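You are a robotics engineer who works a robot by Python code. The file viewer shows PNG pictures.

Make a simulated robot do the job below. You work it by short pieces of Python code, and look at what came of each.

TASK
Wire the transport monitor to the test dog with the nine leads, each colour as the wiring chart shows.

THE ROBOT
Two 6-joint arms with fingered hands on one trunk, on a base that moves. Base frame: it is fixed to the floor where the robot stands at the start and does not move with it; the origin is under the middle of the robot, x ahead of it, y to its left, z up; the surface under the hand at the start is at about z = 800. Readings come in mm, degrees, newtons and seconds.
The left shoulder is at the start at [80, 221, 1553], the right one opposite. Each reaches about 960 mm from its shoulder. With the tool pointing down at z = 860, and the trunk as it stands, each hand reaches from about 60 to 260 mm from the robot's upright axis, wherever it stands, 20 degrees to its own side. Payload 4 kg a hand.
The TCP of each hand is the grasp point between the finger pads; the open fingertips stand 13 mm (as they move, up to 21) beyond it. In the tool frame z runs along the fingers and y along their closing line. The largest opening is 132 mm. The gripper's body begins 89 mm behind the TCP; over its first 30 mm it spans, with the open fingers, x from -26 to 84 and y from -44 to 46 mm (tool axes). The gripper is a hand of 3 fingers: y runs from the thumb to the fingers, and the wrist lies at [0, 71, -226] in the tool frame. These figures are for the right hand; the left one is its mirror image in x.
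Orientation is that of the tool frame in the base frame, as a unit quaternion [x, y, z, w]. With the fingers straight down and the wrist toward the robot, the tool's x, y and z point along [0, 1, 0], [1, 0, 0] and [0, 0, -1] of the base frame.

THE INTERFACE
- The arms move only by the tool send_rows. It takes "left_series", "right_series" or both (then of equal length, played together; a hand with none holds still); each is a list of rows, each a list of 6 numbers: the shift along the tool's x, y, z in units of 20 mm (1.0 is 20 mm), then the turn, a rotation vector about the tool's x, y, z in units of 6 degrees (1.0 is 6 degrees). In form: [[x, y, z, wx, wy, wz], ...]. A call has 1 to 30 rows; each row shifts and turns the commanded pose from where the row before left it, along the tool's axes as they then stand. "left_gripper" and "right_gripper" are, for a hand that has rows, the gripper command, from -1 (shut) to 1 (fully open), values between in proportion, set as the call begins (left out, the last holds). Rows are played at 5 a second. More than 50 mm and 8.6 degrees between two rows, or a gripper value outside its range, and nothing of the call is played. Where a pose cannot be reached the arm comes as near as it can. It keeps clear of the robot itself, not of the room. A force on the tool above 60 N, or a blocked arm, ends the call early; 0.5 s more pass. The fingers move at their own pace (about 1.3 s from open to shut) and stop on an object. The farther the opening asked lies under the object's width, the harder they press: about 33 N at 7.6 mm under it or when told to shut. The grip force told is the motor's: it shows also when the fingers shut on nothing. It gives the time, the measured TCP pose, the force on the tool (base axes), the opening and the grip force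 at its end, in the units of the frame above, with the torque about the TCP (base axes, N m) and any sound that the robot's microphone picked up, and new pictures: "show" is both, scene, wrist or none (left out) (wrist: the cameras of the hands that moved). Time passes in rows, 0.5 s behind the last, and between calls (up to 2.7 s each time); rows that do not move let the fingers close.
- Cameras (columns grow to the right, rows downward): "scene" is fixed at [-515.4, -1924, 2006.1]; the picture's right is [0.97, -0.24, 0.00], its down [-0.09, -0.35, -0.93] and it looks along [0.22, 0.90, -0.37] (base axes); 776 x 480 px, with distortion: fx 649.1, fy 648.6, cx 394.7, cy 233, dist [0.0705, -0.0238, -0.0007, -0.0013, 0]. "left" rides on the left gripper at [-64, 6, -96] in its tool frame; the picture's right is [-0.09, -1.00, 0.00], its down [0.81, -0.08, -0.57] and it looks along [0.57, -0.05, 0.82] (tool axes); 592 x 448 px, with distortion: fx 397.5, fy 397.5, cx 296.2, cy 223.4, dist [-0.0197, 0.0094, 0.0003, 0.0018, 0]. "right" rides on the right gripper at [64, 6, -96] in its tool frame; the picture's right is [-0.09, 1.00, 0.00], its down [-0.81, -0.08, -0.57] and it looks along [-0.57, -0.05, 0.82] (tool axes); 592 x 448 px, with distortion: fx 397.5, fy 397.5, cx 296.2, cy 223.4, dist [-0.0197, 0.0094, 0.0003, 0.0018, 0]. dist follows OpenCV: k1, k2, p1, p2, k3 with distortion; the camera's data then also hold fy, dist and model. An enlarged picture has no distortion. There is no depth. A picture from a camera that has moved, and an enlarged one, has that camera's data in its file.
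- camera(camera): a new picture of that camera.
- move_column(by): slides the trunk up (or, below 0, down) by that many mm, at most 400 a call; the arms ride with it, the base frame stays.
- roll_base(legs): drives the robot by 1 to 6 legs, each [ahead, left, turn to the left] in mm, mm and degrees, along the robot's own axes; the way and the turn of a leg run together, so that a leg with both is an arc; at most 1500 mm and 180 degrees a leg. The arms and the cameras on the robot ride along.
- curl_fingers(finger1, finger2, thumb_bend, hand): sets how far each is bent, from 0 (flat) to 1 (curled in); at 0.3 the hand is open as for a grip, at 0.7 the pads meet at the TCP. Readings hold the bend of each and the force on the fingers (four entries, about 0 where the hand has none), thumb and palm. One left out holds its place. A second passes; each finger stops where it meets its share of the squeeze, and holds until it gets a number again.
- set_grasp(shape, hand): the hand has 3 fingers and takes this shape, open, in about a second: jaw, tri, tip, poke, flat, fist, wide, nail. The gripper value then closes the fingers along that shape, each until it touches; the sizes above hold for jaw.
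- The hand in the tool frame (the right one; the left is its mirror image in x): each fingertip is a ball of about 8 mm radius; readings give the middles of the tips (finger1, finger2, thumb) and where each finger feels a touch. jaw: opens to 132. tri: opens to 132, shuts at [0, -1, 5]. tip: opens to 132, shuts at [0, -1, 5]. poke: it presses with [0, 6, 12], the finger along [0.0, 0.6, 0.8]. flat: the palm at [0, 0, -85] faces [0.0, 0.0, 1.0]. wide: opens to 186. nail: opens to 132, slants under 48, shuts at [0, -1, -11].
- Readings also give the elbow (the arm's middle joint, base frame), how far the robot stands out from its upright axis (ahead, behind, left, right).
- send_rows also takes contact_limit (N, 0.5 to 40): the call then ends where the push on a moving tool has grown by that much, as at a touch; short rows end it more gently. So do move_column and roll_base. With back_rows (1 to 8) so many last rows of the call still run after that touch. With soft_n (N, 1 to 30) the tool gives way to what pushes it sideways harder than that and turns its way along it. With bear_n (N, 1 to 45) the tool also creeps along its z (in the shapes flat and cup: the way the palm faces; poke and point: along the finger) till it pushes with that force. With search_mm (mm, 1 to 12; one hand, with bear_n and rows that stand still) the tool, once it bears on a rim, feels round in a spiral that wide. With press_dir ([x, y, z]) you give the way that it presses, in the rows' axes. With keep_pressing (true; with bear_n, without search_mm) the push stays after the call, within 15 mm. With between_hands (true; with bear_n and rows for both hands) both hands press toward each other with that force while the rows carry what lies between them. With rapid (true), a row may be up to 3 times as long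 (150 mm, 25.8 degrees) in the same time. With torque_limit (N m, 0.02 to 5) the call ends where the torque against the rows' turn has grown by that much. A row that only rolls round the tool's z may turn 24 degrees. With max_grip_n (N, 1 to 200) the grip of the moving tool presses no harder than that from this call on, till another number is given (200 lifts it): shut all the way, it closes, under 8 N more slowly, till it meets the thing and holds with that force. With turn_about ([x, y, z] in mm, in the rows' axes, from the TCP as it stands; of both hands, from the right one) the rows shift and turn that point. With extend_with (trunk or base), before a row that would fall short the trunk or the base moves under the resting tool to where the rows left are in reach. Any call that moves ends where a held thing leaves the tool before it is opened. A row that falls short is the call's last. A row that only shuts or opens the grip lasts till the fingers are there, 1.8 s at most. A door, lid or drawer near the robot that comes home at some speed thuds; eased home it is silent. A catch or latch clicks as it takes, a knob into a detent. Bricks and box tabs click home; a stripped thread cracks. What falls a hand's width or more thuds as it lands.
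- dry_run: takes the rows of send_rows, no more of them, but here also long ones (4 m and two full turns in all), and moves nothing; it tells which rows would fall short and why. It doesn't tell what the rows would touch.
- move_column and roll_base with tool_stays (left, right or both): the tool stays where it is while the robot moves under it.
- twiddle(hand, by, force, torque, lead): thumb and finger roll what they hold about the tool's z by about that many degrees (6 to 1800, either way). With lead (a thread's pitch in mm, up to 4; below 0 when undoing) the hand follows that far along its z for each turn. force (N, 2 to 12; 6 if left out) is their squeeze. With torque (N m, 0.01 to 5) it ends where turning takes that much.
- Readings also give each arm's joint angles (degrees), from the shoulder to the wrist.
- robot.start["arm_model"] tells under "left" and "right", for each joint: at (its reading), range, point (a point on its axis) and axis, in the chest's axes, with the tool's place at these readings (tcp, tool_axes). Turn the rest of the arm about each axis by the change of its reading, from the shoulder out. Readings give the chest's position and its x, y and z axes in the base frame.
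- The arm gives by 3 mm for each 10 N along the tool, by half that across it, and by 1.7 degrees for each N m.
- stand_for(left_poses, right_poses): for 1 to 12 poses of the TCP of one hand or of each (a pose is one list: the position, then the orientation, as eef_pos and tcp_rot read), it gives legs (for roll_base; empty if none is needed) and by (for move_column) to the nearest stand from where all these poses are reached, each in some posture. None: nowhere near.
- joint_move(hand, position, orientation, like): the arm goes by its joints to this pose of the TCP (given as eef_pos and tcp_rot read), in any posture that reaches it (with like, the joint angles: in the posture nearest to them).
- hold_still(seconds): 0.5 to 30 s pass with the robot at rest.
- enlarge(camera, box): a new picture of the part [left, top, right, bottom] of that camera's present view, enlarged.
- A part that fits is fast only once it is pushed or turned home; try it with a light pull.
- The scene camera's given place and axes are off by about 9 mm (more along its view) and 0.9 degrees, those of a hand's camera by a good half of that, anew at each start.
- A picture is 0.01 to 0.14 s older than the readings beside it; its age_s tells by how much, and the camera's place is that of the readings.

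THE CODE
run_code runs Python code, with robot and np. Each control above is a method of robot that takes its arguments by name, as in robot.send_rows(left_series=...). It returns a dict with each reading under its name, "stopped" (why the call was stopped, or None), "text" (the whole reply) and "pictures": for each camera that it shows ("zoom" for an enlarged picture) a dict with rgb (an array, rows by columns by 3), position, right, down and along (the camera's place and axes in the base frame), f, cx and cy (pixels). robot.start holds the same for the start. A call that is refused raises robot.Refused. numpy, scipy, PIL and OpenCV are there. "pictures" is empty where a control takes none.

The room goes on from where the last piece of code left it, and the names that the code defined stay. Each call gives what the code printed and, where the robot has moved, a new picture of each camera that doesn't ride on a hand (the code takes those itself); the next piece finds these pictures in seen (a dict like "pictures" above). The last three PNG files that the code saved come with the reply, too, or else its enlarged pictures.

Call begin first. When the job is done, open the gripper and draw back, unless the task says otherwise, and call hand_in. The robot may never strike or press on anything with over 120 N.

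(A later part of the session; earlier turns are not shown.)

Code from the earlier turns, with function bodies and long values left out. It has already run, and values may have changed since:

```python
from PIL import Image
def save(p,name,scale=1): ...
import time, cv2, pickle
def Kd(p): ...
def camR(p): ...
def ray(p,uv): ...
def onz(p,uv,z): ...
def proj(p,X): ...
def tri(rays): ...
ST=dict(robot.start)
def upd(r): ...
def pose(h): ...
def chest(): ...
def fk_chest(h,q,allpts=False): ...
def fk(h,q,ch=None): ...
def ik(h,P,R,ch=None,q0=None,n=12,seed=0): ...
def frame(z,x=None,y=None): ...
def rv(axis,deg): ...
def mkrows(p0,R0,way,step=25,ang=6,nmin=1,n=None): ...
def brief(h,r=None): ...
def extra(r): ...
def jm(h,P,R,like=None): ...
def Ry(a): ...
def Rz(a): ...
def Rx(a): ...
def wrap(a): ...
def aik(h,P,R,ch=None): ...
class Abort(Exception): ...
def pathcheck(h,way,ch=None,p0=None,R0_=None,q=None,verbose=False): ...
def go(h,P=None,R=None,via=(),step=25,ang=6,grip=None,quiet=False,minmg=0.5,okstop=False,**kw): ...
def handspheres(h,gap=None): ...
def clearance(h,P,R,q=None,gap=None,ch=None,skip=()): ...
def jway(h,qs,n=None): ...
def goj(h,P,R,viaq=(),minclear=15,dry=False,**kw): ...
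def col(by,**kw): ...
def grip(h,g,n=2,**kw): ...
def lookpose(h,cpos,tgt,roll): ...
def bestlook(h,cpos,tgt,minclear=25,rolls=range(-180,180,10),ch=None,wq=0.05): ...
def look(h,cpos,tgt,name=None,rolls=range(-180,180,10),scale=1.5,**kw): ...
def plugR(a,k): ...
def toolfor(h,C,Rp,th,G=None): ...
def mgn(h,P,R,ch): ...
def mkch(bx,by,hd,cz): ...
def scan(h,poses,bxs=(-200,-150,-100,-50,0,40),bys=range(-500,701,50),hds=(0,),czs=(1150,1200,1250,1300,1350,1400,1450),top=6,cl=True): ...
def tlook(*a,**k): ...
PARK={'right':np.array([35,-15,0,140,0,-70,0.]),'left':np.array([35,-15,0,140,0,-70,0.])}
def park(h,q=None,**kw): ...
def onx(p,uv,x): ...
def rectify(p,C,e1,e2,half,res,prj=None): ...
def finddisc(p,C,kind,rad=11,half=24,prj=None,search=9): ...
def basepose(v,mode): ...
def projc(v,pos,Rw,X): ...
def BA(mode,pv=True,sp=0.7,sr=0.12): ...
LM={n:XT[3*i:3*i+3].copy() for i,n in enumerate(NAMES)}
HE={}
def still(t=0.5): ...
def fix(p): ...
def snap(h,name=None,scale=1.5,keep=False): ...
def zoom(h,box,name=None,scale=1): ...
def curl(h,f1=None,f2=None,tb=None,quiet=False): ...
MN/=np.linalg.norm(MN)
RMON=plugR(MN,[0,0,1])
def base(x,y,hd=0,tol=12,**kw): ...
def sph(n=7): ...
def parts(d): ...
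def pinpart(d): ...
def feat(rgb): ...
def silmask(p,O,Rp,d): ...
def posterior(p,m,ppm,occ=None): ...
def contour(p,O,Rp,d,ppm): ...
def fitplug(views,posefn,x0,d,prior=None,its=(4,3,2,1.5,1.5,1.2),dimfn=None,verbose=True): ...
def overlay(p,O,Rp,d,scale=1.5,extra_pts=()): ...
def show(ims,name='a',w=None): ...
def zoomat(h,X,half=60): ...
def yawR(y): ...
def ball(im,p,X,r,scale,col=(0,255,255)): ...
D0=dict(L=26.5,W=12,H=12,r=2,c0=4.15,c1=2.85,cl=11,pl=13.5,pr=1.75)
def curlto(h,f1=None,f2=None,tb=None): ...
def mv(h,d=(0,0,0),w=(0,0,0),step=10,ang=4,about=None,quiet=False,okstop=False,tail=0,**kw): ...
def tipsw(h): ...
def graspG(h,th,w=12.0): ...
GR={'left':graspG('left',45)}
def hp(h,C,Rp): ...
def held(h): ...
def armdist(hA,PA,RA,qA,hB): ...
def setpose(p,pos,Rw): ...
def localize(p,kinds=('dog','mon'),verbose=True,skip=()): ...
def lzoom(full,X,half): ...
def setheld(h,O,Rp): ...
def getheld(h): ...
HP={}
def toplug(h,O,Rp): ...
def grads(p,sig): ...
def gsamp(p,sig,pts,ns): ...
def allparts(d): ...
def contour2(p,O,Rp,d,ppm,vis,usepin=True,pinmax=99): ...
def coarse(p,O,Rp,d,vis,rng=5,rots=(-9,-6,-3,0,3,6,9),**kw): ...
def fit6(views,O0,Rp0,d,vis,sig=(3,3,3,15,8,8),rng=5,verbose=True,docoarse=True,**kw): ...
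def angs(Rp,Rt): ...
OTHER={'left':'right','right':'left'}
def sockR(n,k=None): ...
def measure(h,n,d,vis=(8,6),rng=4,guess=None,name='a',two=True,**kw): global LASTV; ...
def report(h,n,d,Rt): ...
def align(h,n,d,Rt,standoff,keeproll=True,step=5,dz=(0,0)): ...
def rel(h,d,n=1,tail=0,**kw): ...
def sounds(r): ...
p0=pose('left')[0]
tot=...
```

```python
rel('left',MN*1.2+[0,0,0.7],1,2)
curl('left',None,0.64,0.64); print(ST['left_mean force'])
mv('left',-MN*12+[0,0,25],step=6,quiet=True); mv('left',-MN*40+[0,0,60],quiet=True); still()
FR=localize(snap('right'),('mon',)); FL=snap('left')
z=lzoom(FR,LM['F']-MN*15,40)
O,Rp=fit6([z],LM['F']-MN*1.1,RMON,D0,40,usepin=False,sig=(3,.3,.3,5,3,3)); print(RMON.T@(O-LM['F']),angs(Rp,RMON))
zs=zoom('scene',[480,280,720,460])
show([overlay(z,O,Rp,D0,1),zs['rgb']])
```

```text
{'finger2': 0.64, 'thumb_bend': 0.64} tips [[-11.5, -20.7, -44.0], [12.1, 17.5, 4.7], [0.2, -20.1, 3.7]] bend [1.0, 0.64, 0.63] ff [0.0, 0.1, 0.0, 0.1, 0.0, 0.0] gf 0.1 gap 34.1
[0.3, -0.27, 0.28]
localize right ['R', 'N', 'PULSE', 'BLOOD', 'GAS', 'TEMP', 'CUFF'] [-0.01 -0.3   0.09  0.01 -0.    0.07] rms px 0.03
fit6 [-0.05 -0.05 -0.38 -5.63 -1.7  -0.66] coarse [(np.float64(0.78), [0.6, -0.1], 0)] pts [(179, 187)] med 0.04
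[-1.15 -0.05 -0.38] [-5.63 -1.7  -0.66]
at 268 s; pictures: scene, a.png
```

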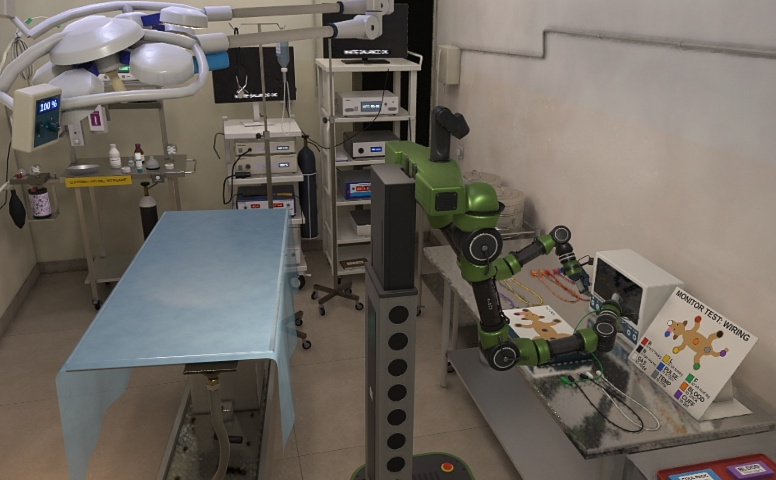

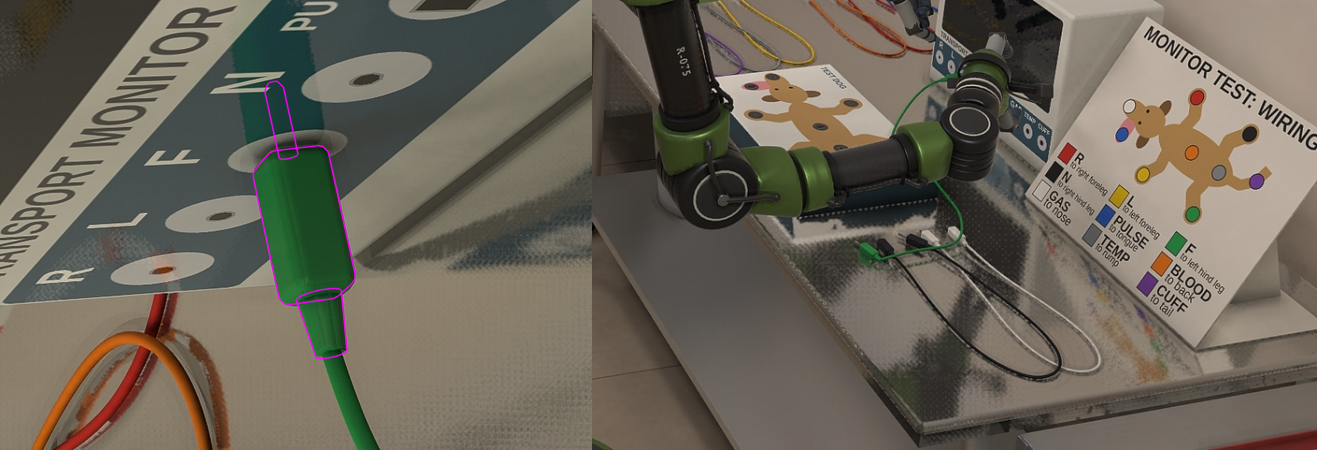

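```python
curlto('right',0.3,0.3,0.3)
def ortho(ps,x0,x1,y0,y1,z=803,res=0.7,grid=50,name=None):
    xs=np.arange(x1,x0,-res); ys=np.arange(y1,y0,-res); Y,X=np.meshgrid(ys,xs); out=np.zeros(X.shape+(3,),np.uint8); best=np.full(X.shape,1e9)
    for p in ps:
        Xw=np.stack([X,Y,np.full_like(X,z)],-1); Xc=(Xw-p['position'])@camR(p); u=Xc[...,:2]/Xc[...,2:]
        r2=(u**2).sum(-1); dist=p.get('dist'); k=1+(dist[0]*r2+dist[1]*r2*r2 if dist is not None else 0*r2)
        U=(u*k[...,None]*p['f']+[p['cx'],p['cy']]).astype(np.float32); H,W=p['rgb'].shape[:2]
        ok=(Xc[...,2]>0)&(U[...,0]>0)&(U[...,0]<W-1)&(U[...,1]>0)&(U[...,1]<H-1)&(r2<1.2)&(r2<best)
        im=cv2.remap(p['rgb'],U[...,0],U[...,1],cv2.INTER_CUBIC); out[ok]=im[ok]; best[ok]=r2[ok]
    out=np.ascontiguousarray((255*(out/255.)**0.8).astype(np.uint8))
    for x in range(int(np.ceil(x0/grid)*grid),int(x1),grid):
        r=int((x1-x)/res); cv2.line(out,(0,r),(8,r),(255,255,0),1); cv2.putText(out,str(x),(10,r+4),0,0.38,(255,255,0),1,cv2.LINE_AA)
        for y in range(int(np.ceil(y0/grid)*grid),int(y1),grid): cv2.circle(out,(int((y1-y)/res),r),1,(255,255,0),-1)
    for y in range(int(np.ceil(y0/grid)*grid),int(y1),grid):
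        c=int((y1-y)/res); cv2.line(out,(c,0),(c,8),(255,255,0),1); cv2.putText(out,str(y),(c-14,20),0,0.38,(255,255,0),1,cv2.LINE_AA)
    if name: Image.fromarray(out).save(name+'.png')
    return out
tlook('right',[520,-230,1230],[580,-200,800],rolls=range(-40,50,10)); still()
p=snap('right'); ortho([p],360,830,-560,150,name='a');
```

```text
bend [0.3, 0.3, 0.29] tips [[11.7, 73.8, 6.1], [-12.0, 73.8, 5.7], [-0.1, -75.0, 4.3]]
roll -10 P [ 538.64 -221.54 1116.29]
goj right [   1.   12.    0.  140.   54. -110.   96.] clear (61.6, 'chart2', 0) zmin 996.0 zmax 1117.0
at 273 s; pictures: scene, a.png
```

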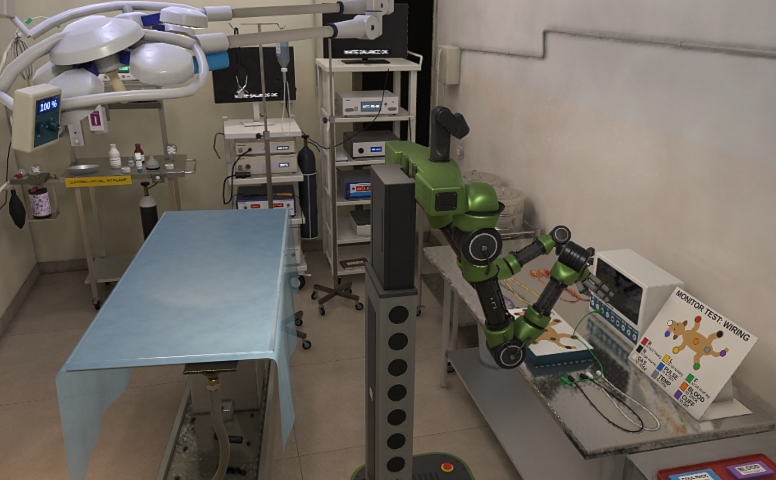

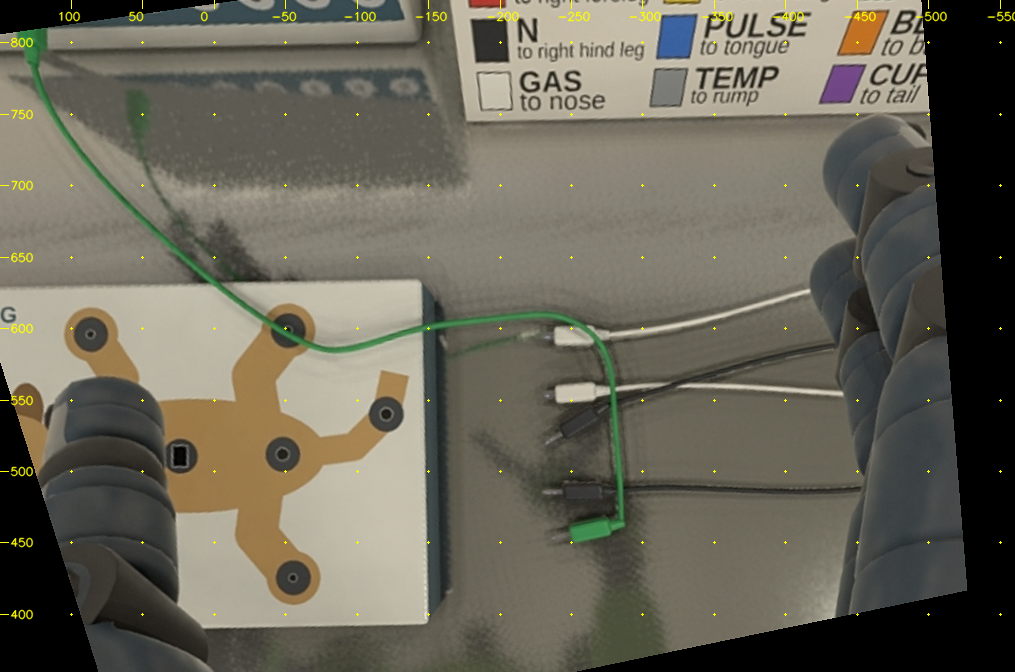

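```python
def qs_(h,P,R,ch): 
    s=[t for t in aik(h,P,R,ch) if t[0][5]<0]; return (s[0][0].round().astype(int).tolist(),round(s[0][1])) if s else None
pk=toolfor('right',[462,-266,811],yawR(100),38)
for k in ([-1,0,0],[-1,1,0],[0,1,0],[-1,-1,0]):
    dg=toolfor('right',LM['LH']+[0,0,20],plugR([0,0,-1],k),38); print('k',k)
    for bx,by,cz in [(40,-500,1353),(40,-400,1353),(40,-300,1353),(0,-400,1400),(0,-200,1400),(0,0,1400),(40,-300,1430),(40,-400,1430)]:
        ch=mkch(bx,by,0,cz); print('  ',bx,by,cz,qs_('right',*pk,ch) if k==[-1,0,0] else '',qs_('right',*dg,ch))
```

```text
k [-1, 0, 0]
   40 -500 1353 ([-36, 24, 0, 65, 40, -108, -13], 7) None
   40 -400 1353 ([-26, 15, 0, 79, 39, -118, -18], -3) ([-77, 45, 0, 36, -60, -108, -34], 7)
   40 -300 1353 ([-15, 9, 0, 86, 34, -126, -28], -11) ([-75, 23, 0, 73, -66, -113, -50], 2)
   0 -400 1400 ([-24, 22, 0, 60, 35, -110, -27], 5) None
   0 -200 1400 ([-1, 14, 0, 72, 23, -124, -48], -9) ([-66, 10, 0, 84, -66, -105, -51], 10)
   0 0 1400 ([22, 21, 0, 62, 3, -127, -76], -12) ([-49, -17, 0, 111, -66, -90, -59], 25)
   40 -300 1430 ([-15, 11, 0, 71, 30, -115, -36], 0) ([-75, 25, 0, 57, -62, -107, -36], 8)
   40 -400 1430 ([-26, 17, 0, 62, 35, -107, -27], 8) None
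k [-1, 1, 0]
   40 -500 1353  None
   40 -400 1353  None
   40 -300 1353  None
   0 -400 1400  None
   0 -200 1400  ([-62, 35, 0, 45, -44, -132, -13], -17)
   0 0 1400  ([-49, 5, 0, 90, -62, -130, -39], -15)
   40 -300 1430  None
   40 -400 1430  None
k [0, 1, 0]
   40 -500 1353  None
   40 -400 1353  None
   40 -300 1353  None
   0 -400 1400  None
   0 -200 1400  None
   0 0 1400  ([-38, 23, 0, 65, -26, -151, 7], -36)
   40 -300 1430  None
   40 -400 1430  None
k [-1, -1, 0]
   40 -500 1353  ([-75, 35, 0, 54, -65, -70, -61], 32)
   40 -400 1353  ([-72, 17, 0, 82, -61, -72, -73], 35)
   40 -300 1353  ([-68, 2, 0, 101, -58, -70, -79], 39)
   0 -400 1400  ([-68, 20, 0, 70, -63, -64, -66], 39)
   0 -200 1400  ([-55, -8, 0, 104, -55, -56, -80], 43)
   0 0 1400  ([-20, -28, 0, 119, -26, -28, -115], 28)
   40 -300 1430  ([-68, 2, 0, 88, -63, -64, -67], 39)
   40 -400 1430  ([-72, 18, 0, 68, -66, -66, -60], 35)
at 273 s; pictures: none, as the robot has not moved
```

```python
PARK['left']=np.array([20,-14,0,140,0,-62,20.])
park('left'); col(65)
go('right',*toolfor('right',[480,-200,1050],yawR(60),45),quiet=True) if False else None
base(40,-500)
def hover(h,O,yaw,th,dz=45,back=17,joint=True):
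    Rp=yawR(yaw); P,R=toolfor(h,np.array(O,float)-back*Rp[:,0]+[0,0,dz],Rp,th)
    return goj(h,P,R,quiet=True) if joint else go(h,P,R,quiet=True)
def seeplug(h,O,yaw,d,name='a',rng=6,sig=(5,5,0.3,3,2,12),half=None,vis=40,Rp=None,**kw):
    still(); Rp=yawR(yaw) if Rp is None else Rp; O=np.array(O,float); P,R=pose(h); cam=P+R@HE[h][0]
    z=zoomat(h,O-12*Rp[:,0],half or 397.5*33/np.linalg.norm(O-cam))
    O2,Rp2=fit6([z],O,Rp,d,vis,sig=sig,rng=rng,**kw)
    yaw2=np.degrees(np.arctan2(Rp2[1,0],Rp2[0,0])); print('plug at',O2,'yaw',yaw2.round(1),'roll,pitch',angs(Rp2,yawR(yaw2))[:2])
    if name: show([snap(h)['rgb'],overlay(z,O2,Rp2,d,1)],name)
    return O2,yaw2
curlto('right',0.45,0.58,0.58)
hover('right',[457,-248,806],102,38,dz=55)
brief('right')
PO,PY=seeplug('right',[457,-248,806],102,D0,rng=8)
```

```text
goj left [ 20. -14.   0. 140.   0. -62.  20.] clear (44.0, 'monitor', 1) zmin 946.0 zmax 1133.0
chest [  21.   -95.5 1416.6]
base [36.2, -503.6, -0.5] chest [  39.7 -504.4 1416.7]
bend [0.45, 0.56, 0.57] tips [[12.2, 50.0, 4.9], [-12.4, 30.7, 5.4], [-0.2, -30.3, 3.6]]
goj right [ -37.   27.    0.   57.   39. -106.  -17.] clear (41.0, 'table', 2) zmin 867.0 zmax 1173.0
right p [ 456.3 -263.7  867.3] z [-0.16  0.77 -0.62] x [-0.58  0.43  0.69] F [1.0, 0.5, 1.3] gap 65.3 gf 0.0 q [ -37   26    0   60   39 -107  -16] stop: None
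fit6 [-1.02  2.1   0.08  2.11  0.82  0.54] coarse [(np.float64(0.78), [-2.4, 0.4], 0)] pts [(234, 243)] med 0.04
plug at [ 455.15 -249.43  806.08] yaw 102.6 roll,pitch [2.12 0.81]
at 290 s; pictures: scene, a.png
```

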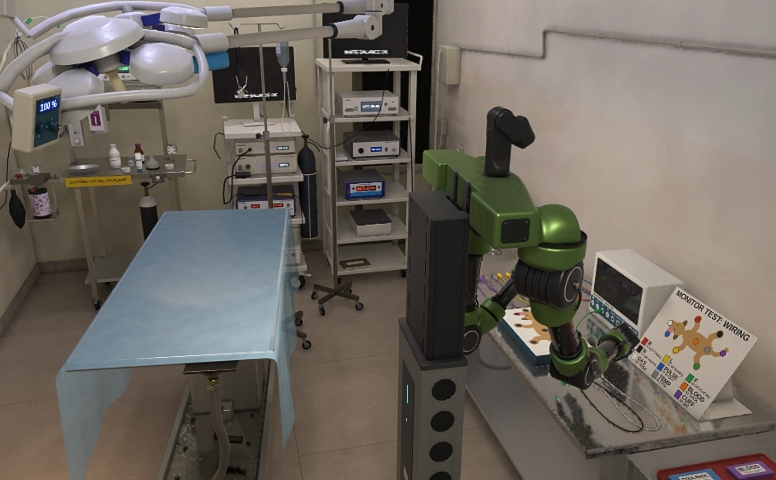

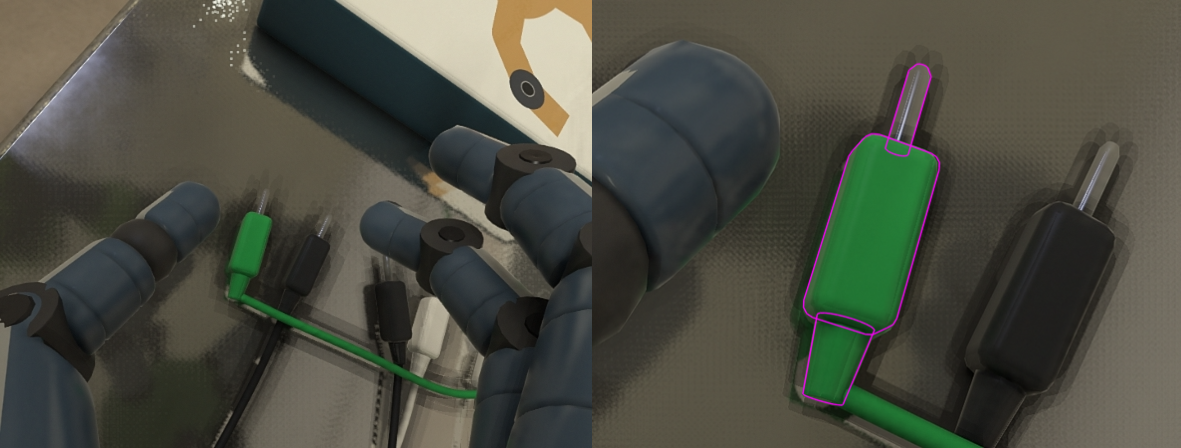

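```python
def down(h,maxd=10,lim=1.8):
    R=pose(h)[1]; row=np.r_[R.T@np.array([0,0,-0.5])/20,0,0,0].tolist()
    r=upd(robot.send_rows(**{h+'_series':[row]*int(maxd*2)},contact_limit=lim))
    print('down',('touch' if r['stopped'] else 'NO touch'),'tips z',tipsw(h)[1:,2],'ff',r[h+'_finger forces'],r.get(h+'_touch'))
    return r
def pick(h,O,yaw,d,th,back=18,f2=0.66,tb=0.655,lift=25,name='a',Rp=None,dz=0):
    Rp=yawR(yaw) if Rp is None else Rp; O=np.array(O,float); GR[h]=graspG(h,th,d['W'])
    P,R=hp(h,O-back*Rp[:,0]+[0,0,24],Rp); go(h,P,R,step=10,ang=2,quiet=True)
    off=(12-d['W'])/2/170
    curlto(h,1.0,f2+off,tb+off); rel(h,[0,0,-14+dz],3,1)
    down(h,10)
    pa=snap(h)
    curl(h,None,0.675+off,0.675+off,quiet=True); down(h,3)
    r=curl(h,None,0.76,0.76); print('touch',r.get(h+'_touch'))
    C=held(h)[0]; setheld(h,C+Rp[:,0]*back-Rp[:,2]*3.5,Rp)
    rel(h,[0,0,lift],4,2); print('lifted ff',ST[h+'_finger forces'],ST[h+'_fingertips'][1:],'F',ST[h+'_mean force'])
    O2,Rp2=getheld(h)
    if name: show([pa['rgb'],overlay(zoomat(h,O2,90),O2,Rp2,d,1)],name)
pick('right',PO,PY,D0,38)
```

```text
bend [1.0, 0.66, 0.65] tips [[11.8, -22.2, -43.5], [-11.8, 14.2, 4.6], [-0.3, -16.4, 3.9]]
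down touch tips z [815.86 812.52] ff [0.0, 0.1, 0.0, 0.1, 0.0, 0.0] None
down NO touch tips z [814.25 812.54] ff [0.1, 0.6, 0.0, 0.0, 0.0, 0.0] [None, [-16.4, 17.1, 3.4], None]
{'finger2': 0.76, 'thumb_bend': 0.76} tips [[12.0, -21.6, -44.1], [-12.4, 4.4, 1.3], [0.2, 2.0, -0.9]] bend [1.0, 0.73, 0.78] ff [0.0, 0.0, 0.0, 0.0, 0.0, 0.0] gf 0.0 gap 34.5
touch None
lifted ff [0.0, 0.1, 0.1, 0.1, 0.0, 0.1] [[-11.8, 3.1, 0.5], [0.6, 1.2, -0.9]] F [-0.09, 0.23, 0.32]
at 302 s; pictures: scene, a.png
```

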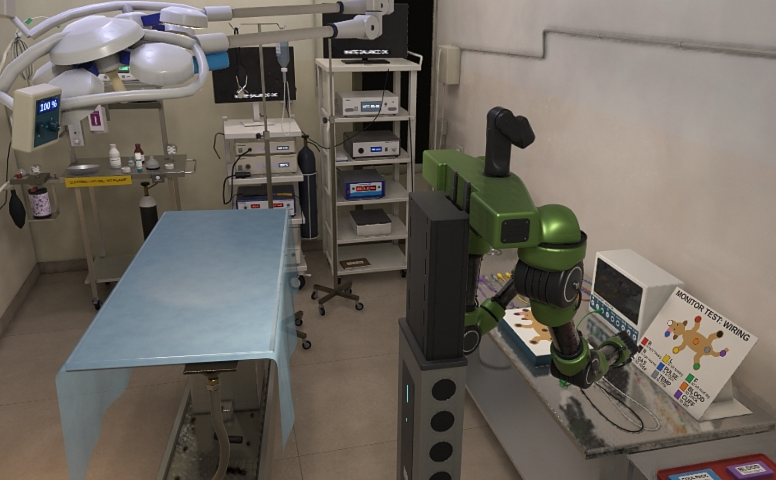

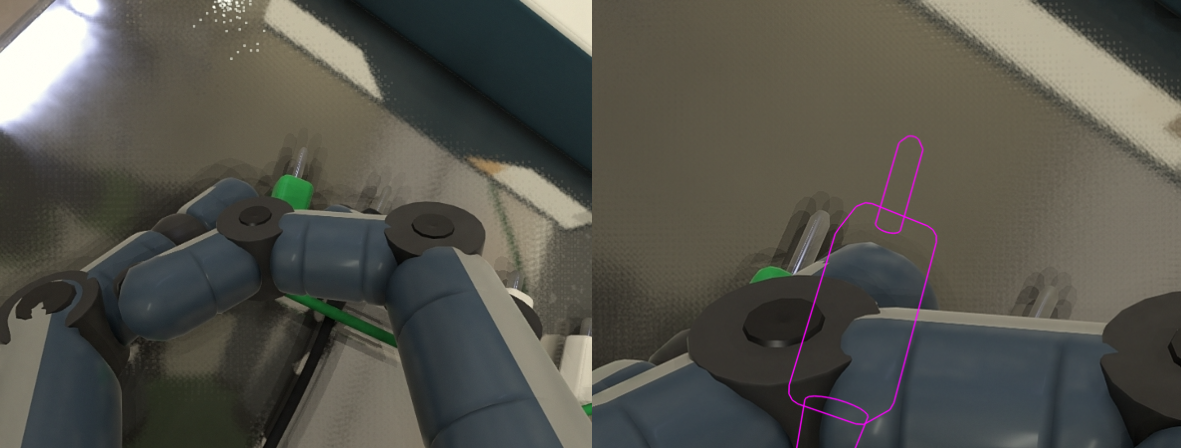

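```python
rel('right',[0,0,20],3,1)
curlto('right',0.45,0.58,0.58)
PO,PY=seeplug('right',PO,PY,D0)
KO,KY=seeplug('right',[487,-246,806],90,D0,name='b')
print(yawR(PY).T@(KO-PO))
```

```text
bend [0.45, 0.57, 0.57] tips [[12.0, 49.3, 5.3], [-11.1, 27.9, 4.6], [0.5, -30.5, 3.7]]
fit6 [-2.75  6.92  1.44  2.41  0.32 -6.07] coarse [(np.float64(0.6), [-6.0, -0.4], 9)] pts [(229, 240)] med 0.03
plug at [ 449.   -253.62  807.52] yaw 96.5 roll,pitch [2.38 0.44]
fit6 [ 4.6  -1.42 -0.12 -1.22 -2.13  0.29] coarse [(np.float64(0.59), [2.7, -2.9], 0)] pts [(221, 239)] med 0.04
plug at [ 488.42 -241.4   805.88] yaw 90.3 roll,pitch [-1.22 -2.12]
[  7.69 -40.56  -1.64]
at 306 s; pictures: scene, a.png, b.png
```

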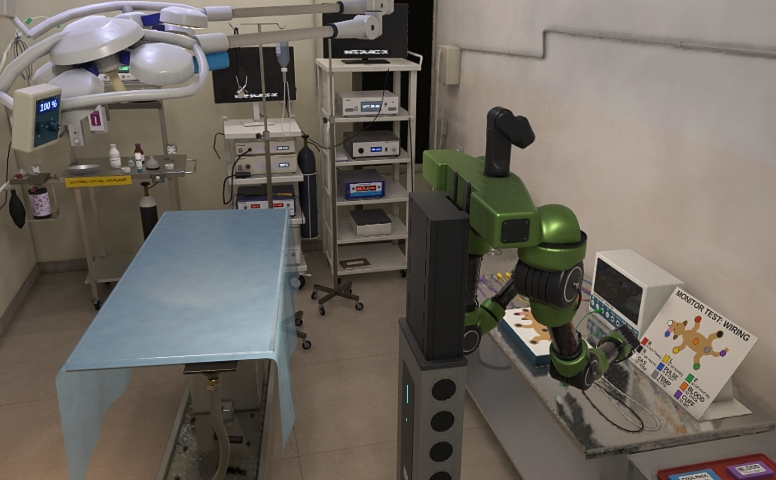

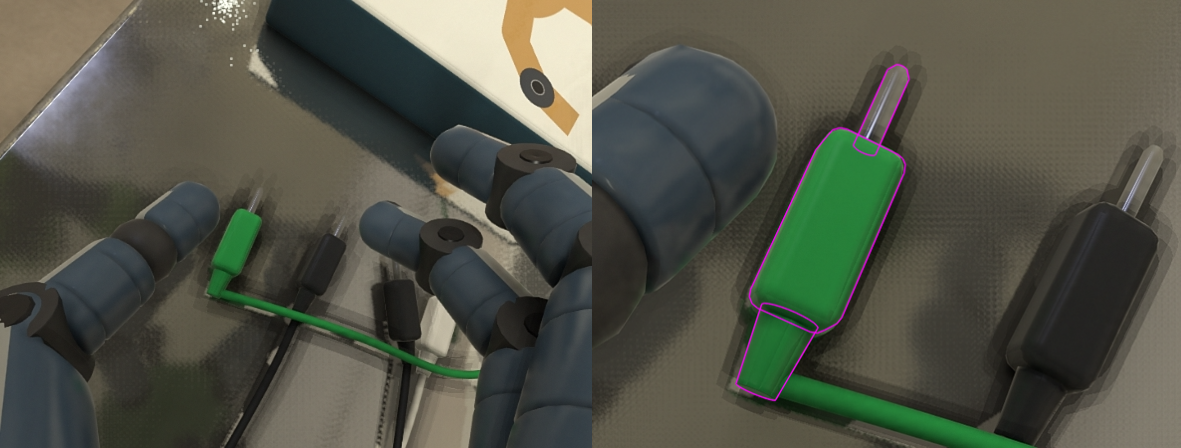

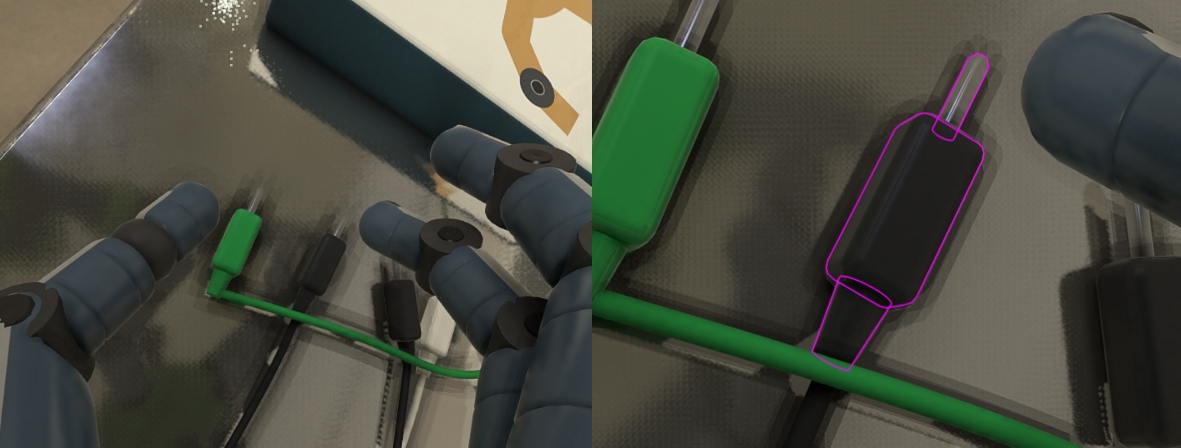

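```python
def feeldown(h,maxd=8,F=2.2,step=0.8,verbose=True):
    for i in range(int(maxd/step)):
        r=rel(h,[0,0,-step],1,2); f=r[h+'_mean force'][2]
        if f>F: break
    ff=r[h+'_finger forces']
    if verbose: print('feel',i,'Fz',f,'tips z',tipsw(h)[1:,2],'ff',ff,r.get(h+'_touch'))
    return f>F,ff
def pick(h,O,yaw,d,th,back=18,f2=0.66,tb=0.655,lift=25,name='a',Rp=None,force=False):
    Rp=yawR(yaw) if Rp is None else Rp; O=np.array(O,float); GR[h]=graspG(h,th,d['W'])
    P,R=hp(h,O-back*Rp[:,0]+[0,0,24],Rp); go(h,P,R,step=10,ang=2,quiet=True)
    off=-(d['W']-12)/2/150
    curlto(h,1.0,f2+off,tb+off); rel(h,[0,0,-15],3,1)
    ok,ff=feeldown(h,10)
    pa=snap(h)
    if not force and (not ok or ff[1]>0.8 or ff[4]<0.5):
        show([pa['rgb']],name); raise Abort('not down on the table with the thumb')
    curl(h,None,0.675+off,0.675+off,quiet=True); feeldown(h,3,F=3,step=0.6)
    r=curl(h,None,0.76,0.76); print('touch',r.get(h+'_touch'))
    if r[h+'_grasp_force']<8: raise Abort('no grip')
    C=held(h)[0]; setheld(h,C+Rp[:,0]*back-Rp[:,2]*3.5,Rp)
    rel(h,[0,0,lift],4,2); print('lifted ff',ST[h+'_finger forces'],ST[h+'_fingertips'][1:],'F',ST[h+'_mean force'])
    O2,Rp2=getheld(h)
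    if name: show([pa['rgb'],overlay(zoomat(h,O2,90),O2,Rp2,d,1)],name)
pick('right',PO,PY,D0,38)
```

```text
bend [1.0, 0.66, 0.65] tips [[12.3, -22.7, -44.5], [-11.8, 15.6, 4.2], [-0.2, -18.4, 3.8]]
feel 6 Fz 3.41 tips z [814.52 809.35] ff [0.1, 0.0, 0.0, 0.1, 4.5, 0.0] [None, None, [-4.4, -18.5, 14.4]]
feel 1 Fz 3.67 tips z [813.24 810.7 ] ff [0.0, 0.2, 0.0, 0.1, 4.3, 0.0] [None, None, [-5.4, -14.5, 14.3]]
{'finger2': 0.76, 'thumb_bend': 0.76} tips [[12.3, -22.7, -44.5], [-12.2, 11.6, 3.7], [-0.1, -8.7, 4.1]] bend [1.0, 0.69, 0.69] ff [0.1, 15.7, 0.0, 0.0, 15.7, 0.1] gf 15.1 gap 35.6
touch [None, [-9.7, 6.8, 3.1], [-3.3, -4.4, 4.3]]
lifted ff [0.0, 15.9, 0.0, 0.0, 15.9, 0.0] [[-12.2, 11.6, 3.7], [-0.1, -8.7, 4.1]] F [-0.24, 0.04, 0.15]
at 322 s; pictures: scene, a.png
```

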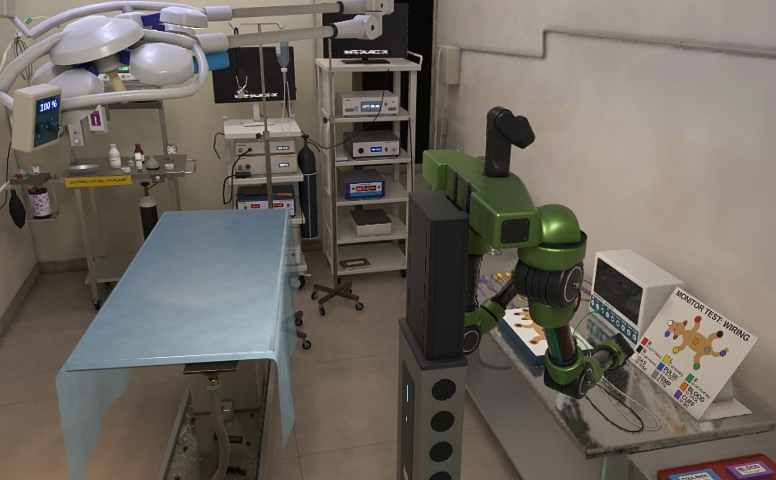

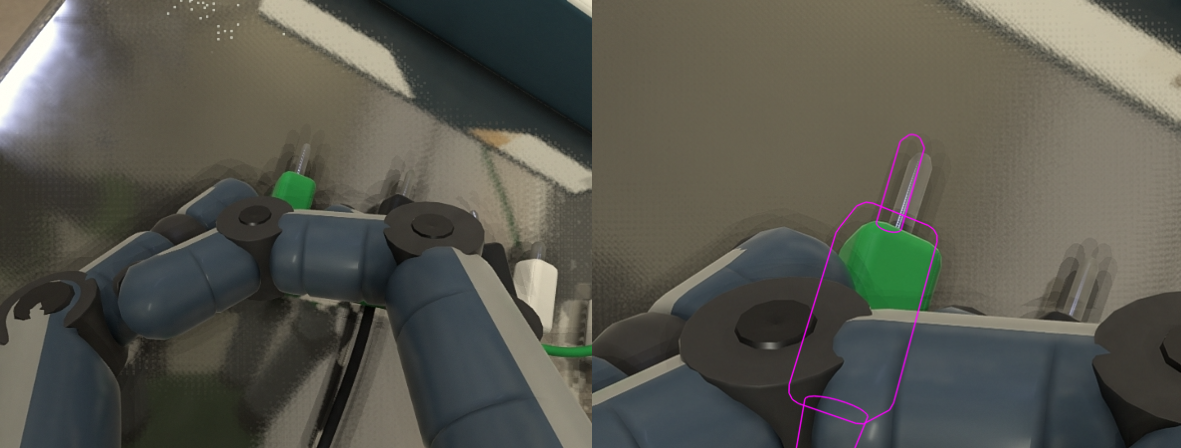

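```python
mv('right',[30,0,110],step=15)
base(20,-330)
RD=plugR([0,0,-1],[-1,0,0])
RD2=plugR([0,0,-1],[-1,-0.5,0])
for O in ([620,-30,960],[600,-10,930],LM['LH']+[0,0,30]):
    for Rt in (RD,RD2):
        print(O,[qs_('right',*toplug('right',O,Rt),mkch(bx,by,0,1417)) for bx,by in ((20,-330),(0,-150),(-20,0))])
way=goj('right',*toplug('right',[600,-30,960],RD2),dry=True)
for p,R,q in way[::5]: print((p+R@HP['right'][0]).round(),(R@HP['right'][1])[:,0],(R@HP['right'][1])[:,2],q.round())
```

```text
Traceback (most recent call last):
  File "code58", line 2, in <module>
    mv('right',[30,0,110],step=15)
    ~~^^^^^^^^^^^^^^^^^^^^^^^^^^^^
  File "code37", line 6, in mv
    return go(h,P,dR@R0_,step=step,ang=ang,quiet=quiet,okstop=okstop,**kw)
  File "code11", line 25, in go
    if mg<minmg or jump>45: raise Abort(f'path check {h}: margin {mg:.1f} jump {jump:.1f} q {q.round()}')
                            ^^^^^^^^^^^^^^^^^^^^^^^^^^^^^^^^^^^^^^^^^^^^^^^^^^^^^^^^^^^^^^^^^^^^^^^^^^^^^
Abort: path check right: margin -0.5 jump 2.1 q [ -35.   25.    0.   75.   44. -116.   -3.]
at 322 s; pictures: none, as the robot has not moved
```

```python
col(100)
O,Rp=getheld('right'); print(O)
go('right',*toplug('right',[520,-220,950],yawR(55)),step=15,ang=3)
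base(10,-300)
RD=plugR([0,0,-1],[-1,0,0])
RD2=plugR([0,0,-1],[-1,-0.5,0])
for O in ([620,-30,960],[600,-10,930],LM['LH']+[0,0,30]):
    for Rt in (RD,RD2):
        print(O,[qs_('right',*toplug('right',O,Rt),mkch(bx,by,0,cz)) for bx,by,cz in ((10,-300,1517),(10,-300,1420),(0,-150,1420),(-20,0,1420))])
zs=zoom('scene',[480,260,720,440]); show([snap('right')['rgb'],zs['rgb']])
```

```text
chest [  40.6 -501.8 1516.5]
[ 448.03 -254.46  931.11]
right p [ 506.5 -233.1  960.7] z [ 0.44  0.65 -0.62] x [-0.08  0.72  0.69] F [0.0, 0.2, 0.8] gap 35.6 gf 16.1 q [-43  16   0  74  42 -74  26] stop: None
   err [-0.73  0.09  0.41] 0.29
base [8.9, -307.9, -0.4] chest [  13.4 -307.6 1517.7]
[620, -30, 960] [None, ([-57, 53, 0, 28, -66, -91, -43], 24), ([-48, 26, 0, 76, -66, -91, -66], 24), ([-33, 13, 0, 95, -61, -81, -78], 34)]
[620, -30, 960] [([-54, 36, 0, 43, -69, -63, -53], 41), ([-54, 33, 0, 65, -62, -71, -71], 44), ([-42, 15, 0, 92, -53, -66, -87], 49), ([-24, 6, 0, 105, -40, -56, -102], 42)]
[600, -10, 930] [None, None, ([-51, 26, 0, 71, -66, -92, -60], 23), ([-37, 11, 0, 92, -63, -82, -72], 33)]
[600, -10, 930] [([-56, 42, 0, 26, -74, -62, -41], 24), ([-56, 34, 0, 58, -64, -71, -65], 44), ([-45, 14, 0, 88, -57, -66, -80], 49), ([-28, 3, 0, 102, -45, -55, -95], 45)]
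[433.2  -73.11 875.23] [([-72, 33, 0, 32, -60, -97, -23], 18), ([-72, 25, 0, 63, -64, -108, -43], 7), ([-64, 2, 0, 94, -67, -104, -55], 11), ([-47, -15, 0, 111, -66, -88, -61], 27)]
[433.2  -73.11 875.23] [([-70, 13, 0, 63, -68, -77, -45], 37), ([-70, 10, 0, 84, -65, -84, -61], 31), ([-58, -10, 0, 107, -63, -75, -69], 40), ([-33, -25, 0, 118, -55, -52, -80], 29)]
at 329 s; pictures: scene, a.png
```

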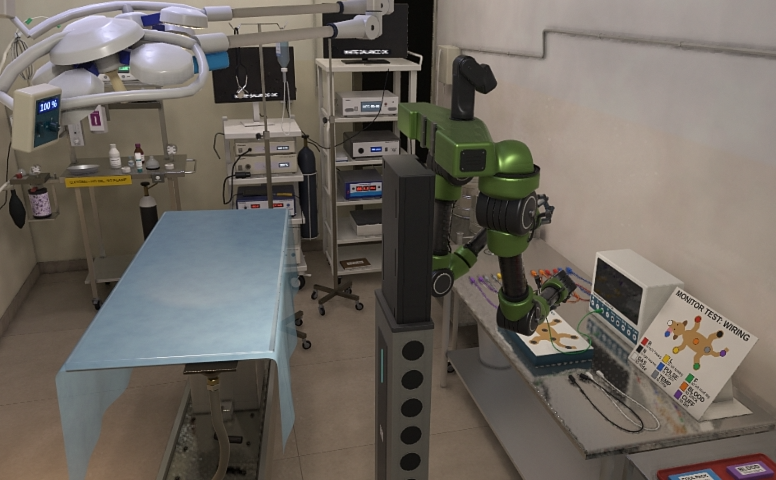

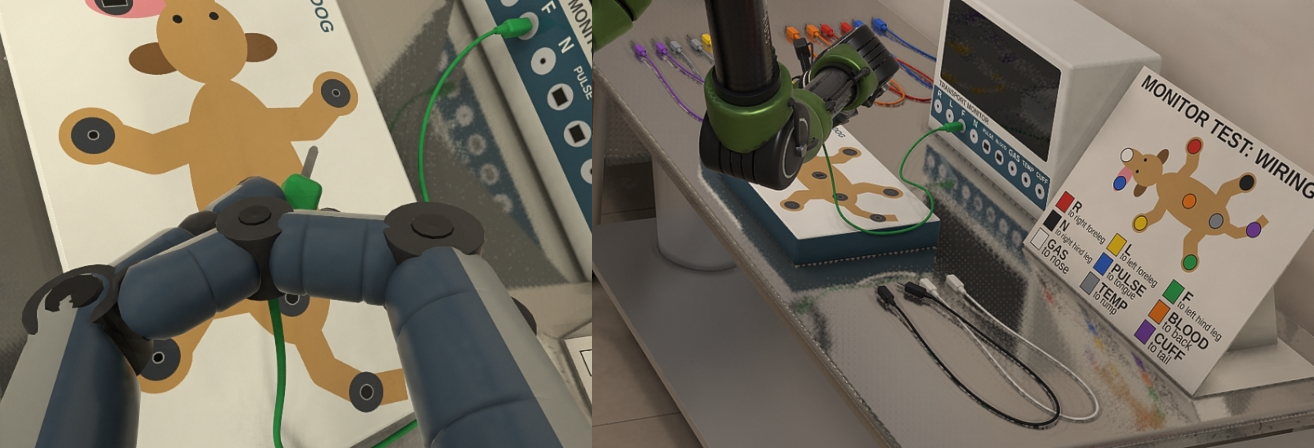

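```python
def carry(h,O,Rt,dry=False,show_=False,**kw):
    P,R=toplug(h,O,Rt); way=goj(h,P,R,dry=True)
    Os=np.array([p+R_@HP[h][0] for p,R_,_ in way]); print('plug path min',Os.min(0).round(),'max',Os.max(0).round())
    if show_:
        for p,R_,q in way[::5]: print((p+R_@HP[h][0]).round(),(R_@HP[h][1])[:,0],(R_@HP[h][1])[:,2],q.round())
    if not dry:
        cl=min((clearance(h,p,R_,qq,gap=12) for p,R_,qq in way),key=lambda t:t[0])
        if cl[0]<15: raise Abort(f'clearance {cl}')
        go(h,P,R,via=[(p,R_) for p,R_,_ in way[:-1]],step=20,ang=5,minmg=-1,quiet=True,**kw); brief(h)
carry('right',[470,-90,950],RD2,dry=True,show_=True)
```

```text
goj right [-65.  12.   0.  78. -66. -77. -60.] clear (60.3, 'dog', 2) zmin 934.0 zmax 969.0
plug path min [462. -92. 922.] max [493. -25. 950.]
[493. -25. 948.] [0.53 0.85 0.01] [-0.08  0.03  1.  ] [-44.  16.   0.  74.  38. -74.  23.]
[484. -25. 940.] [ 0.25  0.97 -0.03] [-0.46  0.15  0.88] [-48.  15.   0.  75.  19. -75.   8.]
[473. -27. 931.] [-0.03  0.97 -0.23] [-0.76  0.13  0.64] [-52.  14.   0.  76.  -0. -75.  -7.]
[465. -36. 924.] [-0.21  0.82 -0.53] [-0.93 -0.    0.37] [-56.  14.   0.  76. -20. -76. -23.]
[462. -55. 923.] [-0.23  0.53 -0.81] [-0.97 -0.19  0.15] [-59.  13.   0.  77. -39. -76. -38.]
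[468. -81. 938.] [-0.09  0.16 -0.98] [-0.92 -0.38  0.02] [-63.  12.   0.  78. -58. -77. -54.]
at 329 s; pictures: none, as the robot has not moved
```

```python
carry('right',[470,-90,950],RD2)
col(-90,tool_stays='right'); base(0,-150,tool_stays='right')
go('right',*toplug('right',LM['LH']+[0,0,14+25],RD2),step=12,ang=3)
C=LM['LH']+[0,0,10]
def findview(h,C,cands,minclear=25,minarm=40,top=6,rolls=range(-180,180,15)):
    out=[]
    for cp in cands:
        for o in bestlook(h,cp,C,minclear=minclear,rolls=rolls)[:8]:
            ad=armdist(h,o[2],o[3],o[4],OTHER[h])
            if ad>minarm: out.append((round(o[0],1),list(np.round(cp)),o[1],round(o[5]),o[6],ad,o[4].round().tolist())); break
    out.sort(key=lambda t:-t[0])
    for o in out[:top]: print(o)
    return out
_=findview('left',C,[C+[dx,dy,dz] for dx in (-80,0,80) for dy in (260,320) for dz in (130,180)])
zs=zoom('scene',[480,260,720,440]); show([snap('right')['rgb'],zs['rgb']])
```

```text
goj right [-65.  12.   0.  78. -66. -77. -60.] clear (60.3, 'dog', 2) zmin 934.0 zmax 969.0
plug path min [462. -92. 922.] max [493. -25. 950.]
right p [462.3 -95.7 968.8] z [ 0.55  0.27 -0.79] x [-0.4  -0.74 -0.54] F [0.4, -0.3, -0.2] gap 35.6 gf 15.9 q [-65  12   0  79 -65 -78 -60] stop: None
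chest [  13.3 -307.1 1428.8]
base [1.2, -155.9, -0.7] chest [   6.  -154.4 1428.8]
right p [424.  -78.2 902.2] z [ 0.55  0.27 -0.79] x [-0.4  -0.74 -0.54] F [-0.1, -0.6, 0.8] gap 35.6 gf 15.9 q [-60  -9   0 106 -63 -76 -69] stop: None
   err [-1.29  2.1  -0.16] 0.18
(np.float64(4.3), [np.float64(433.0), np.float64(187.0), np.float64(1035.0)], -75, 20, (99.5, 'dog', 1), np.float64(115.0), [27.0, -13.0, 0.0, 127.0, 46.0, -79.0, 150.0])
(np.float64(3.9), [np.float64(353.0), np.float64(187.0), np.float64(1035.0)], -75, 16, (100.9, 'dog', 1), np.float64(128.0), [43.0, -32.0, 0.0, 131.0, 73.0, -70.0, 112.0])
(np.float64(3.8), [np.float64(353.0), np.float64(187.0), np.float64(985.0)], -105, 19, (71.8, 'dog', 1), np.float64(111.0), [37.0, -29.0, 0.0, 128.0, 57.0, -63.0, 142.0])
(np.float64(3.7), [np.float64(433.0), np.float64(187.0), np.float64(985.0)], -75, 27, (61.5, 'dog', 1), np.float64(113.0), [30.0, -14.0, 0.0, 118.0, 55.0, -76.0, 145.0])
(np.float64(3.0), [np.float64(353.0), np.float64(247.0), np.float64(1035.0)], -105, 15, (118.4, 'dog', 1), np.float64(124.0), [45.0, -19.0, 0.0, 132.0, 51.0, -82.0, 152.0])
(np.float64(2.5), [np.float64(433.0), np.float64(247.0), np.float64(1035.0)], -75, 25, (107.2, 'dog', 1), np.float64(109.0), [39.0, -7.0, 0.0, 121.0, 55.0, -87.0, 147.0])
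at 349 s; pictures: scene, a.png
```

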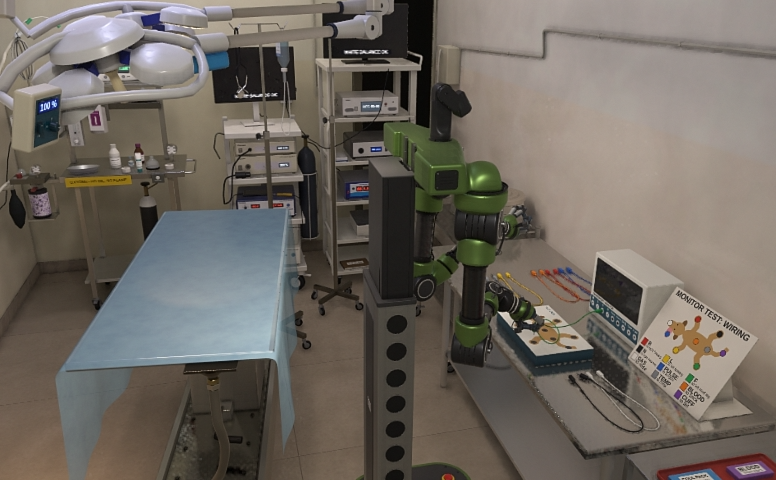

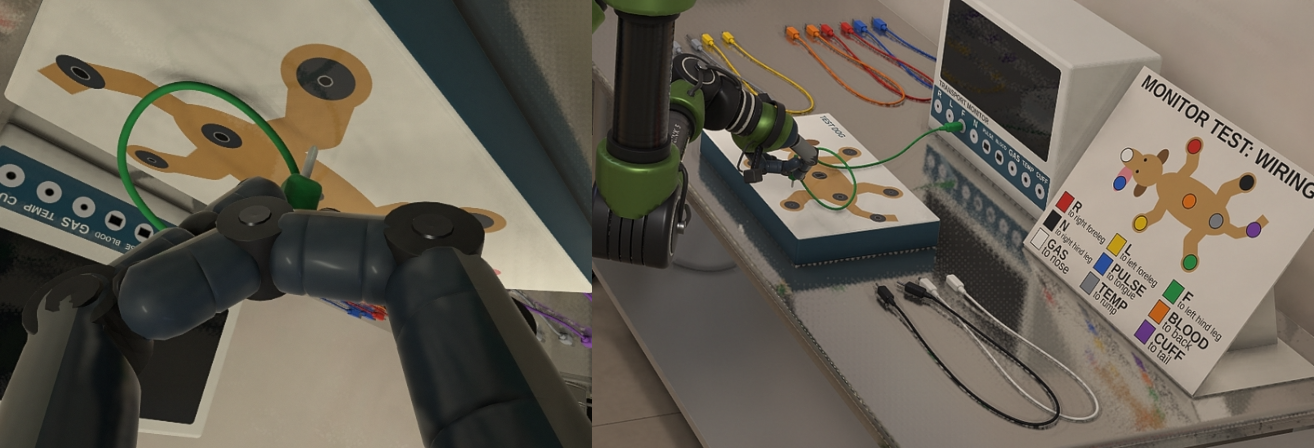

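```python
curlto('left',0.4,0.4,0.4)
look('left',[433,187,1000],C,rolls=[-75]); still()
p=snap('left','a')
```

```text
bend [0.4, 0.4, 0.39] tips [[-11.8, 57.2, 4.8], [12.0, 56.8, 5.1], [-0.2, -59.2, 4.0]]
roll -75 P [433.59  87.01 942.13]
goj left [ 29. -14.   0. 121.  52. -76. 147.] clear (62.4, 'dog', 1) zmin 940.0 zmax 1198.0
at 359 s; pictures: scene, a.png
```

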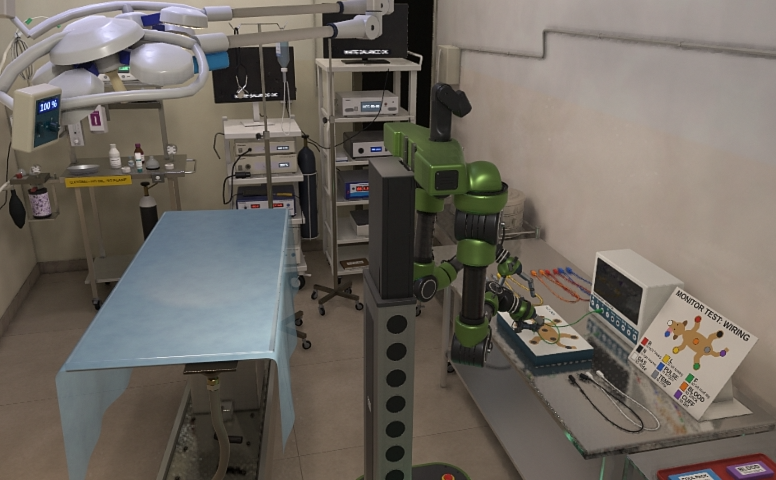

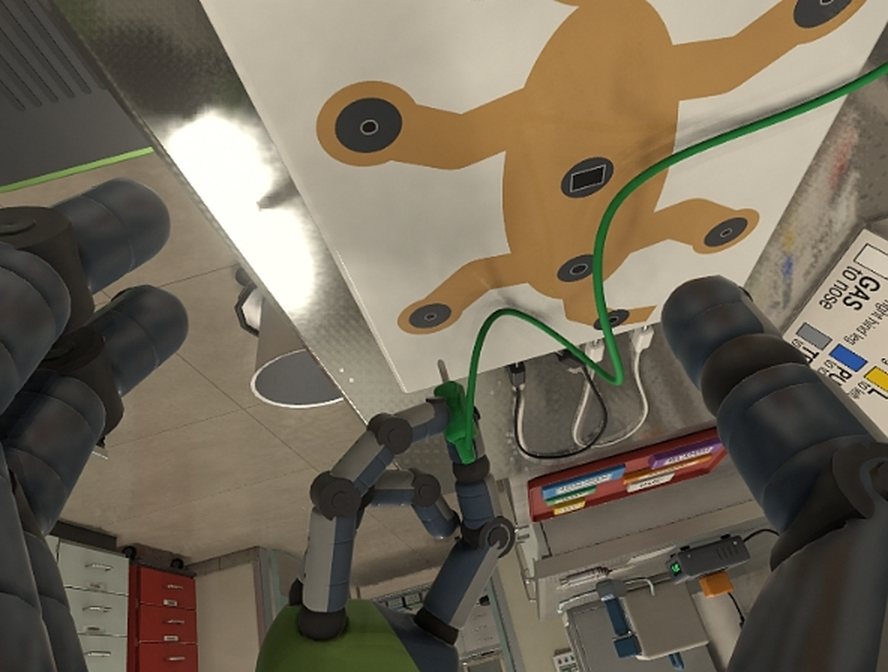

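```python
go('right',*toplug('right',[450,-290,910],RD2),step=12,ang=3)
za=zoom('scene',[480,280,680,430])
go('right',*toplug('right',LM['LH']+[0,0,14+12],RD2),via=[toplug('right',[440,-200,885],RD2)],step=10,ang=3)
still(); zb=zoom('scene',[480,280,680,430]); p=snap('left')
show([za['rgb'],zb['rgb']],'a'); show([p['rgb'][::-1,::-1]],'b')
```

```text
right p [ 444.3 -296.6  927. ] z [ 0.55  0.27 -0.79] x [-0.4  -0.74 -0.54] F [-0.6, 0.2, -0.5] gap 35.6 gf 16.1 q [-19 -29   0 126 -42 -42 -97] stop: None
   err [ 2.21  0.59 -1.13] 0.18
right p [425.7 -82.  891.8] z [ 0.55  0.28 -0.78] x [-0.4  -0.74 -0.55] F [0.2, -0.7, 0.9] gap 35.6 gf 16.3 q [-60  -9   0 105 -63 -74 -67] stop: None
   err [ 0.41 -1.7   2.44] 0.35
at 371 s; pictures: scene, a.png, b.png
```

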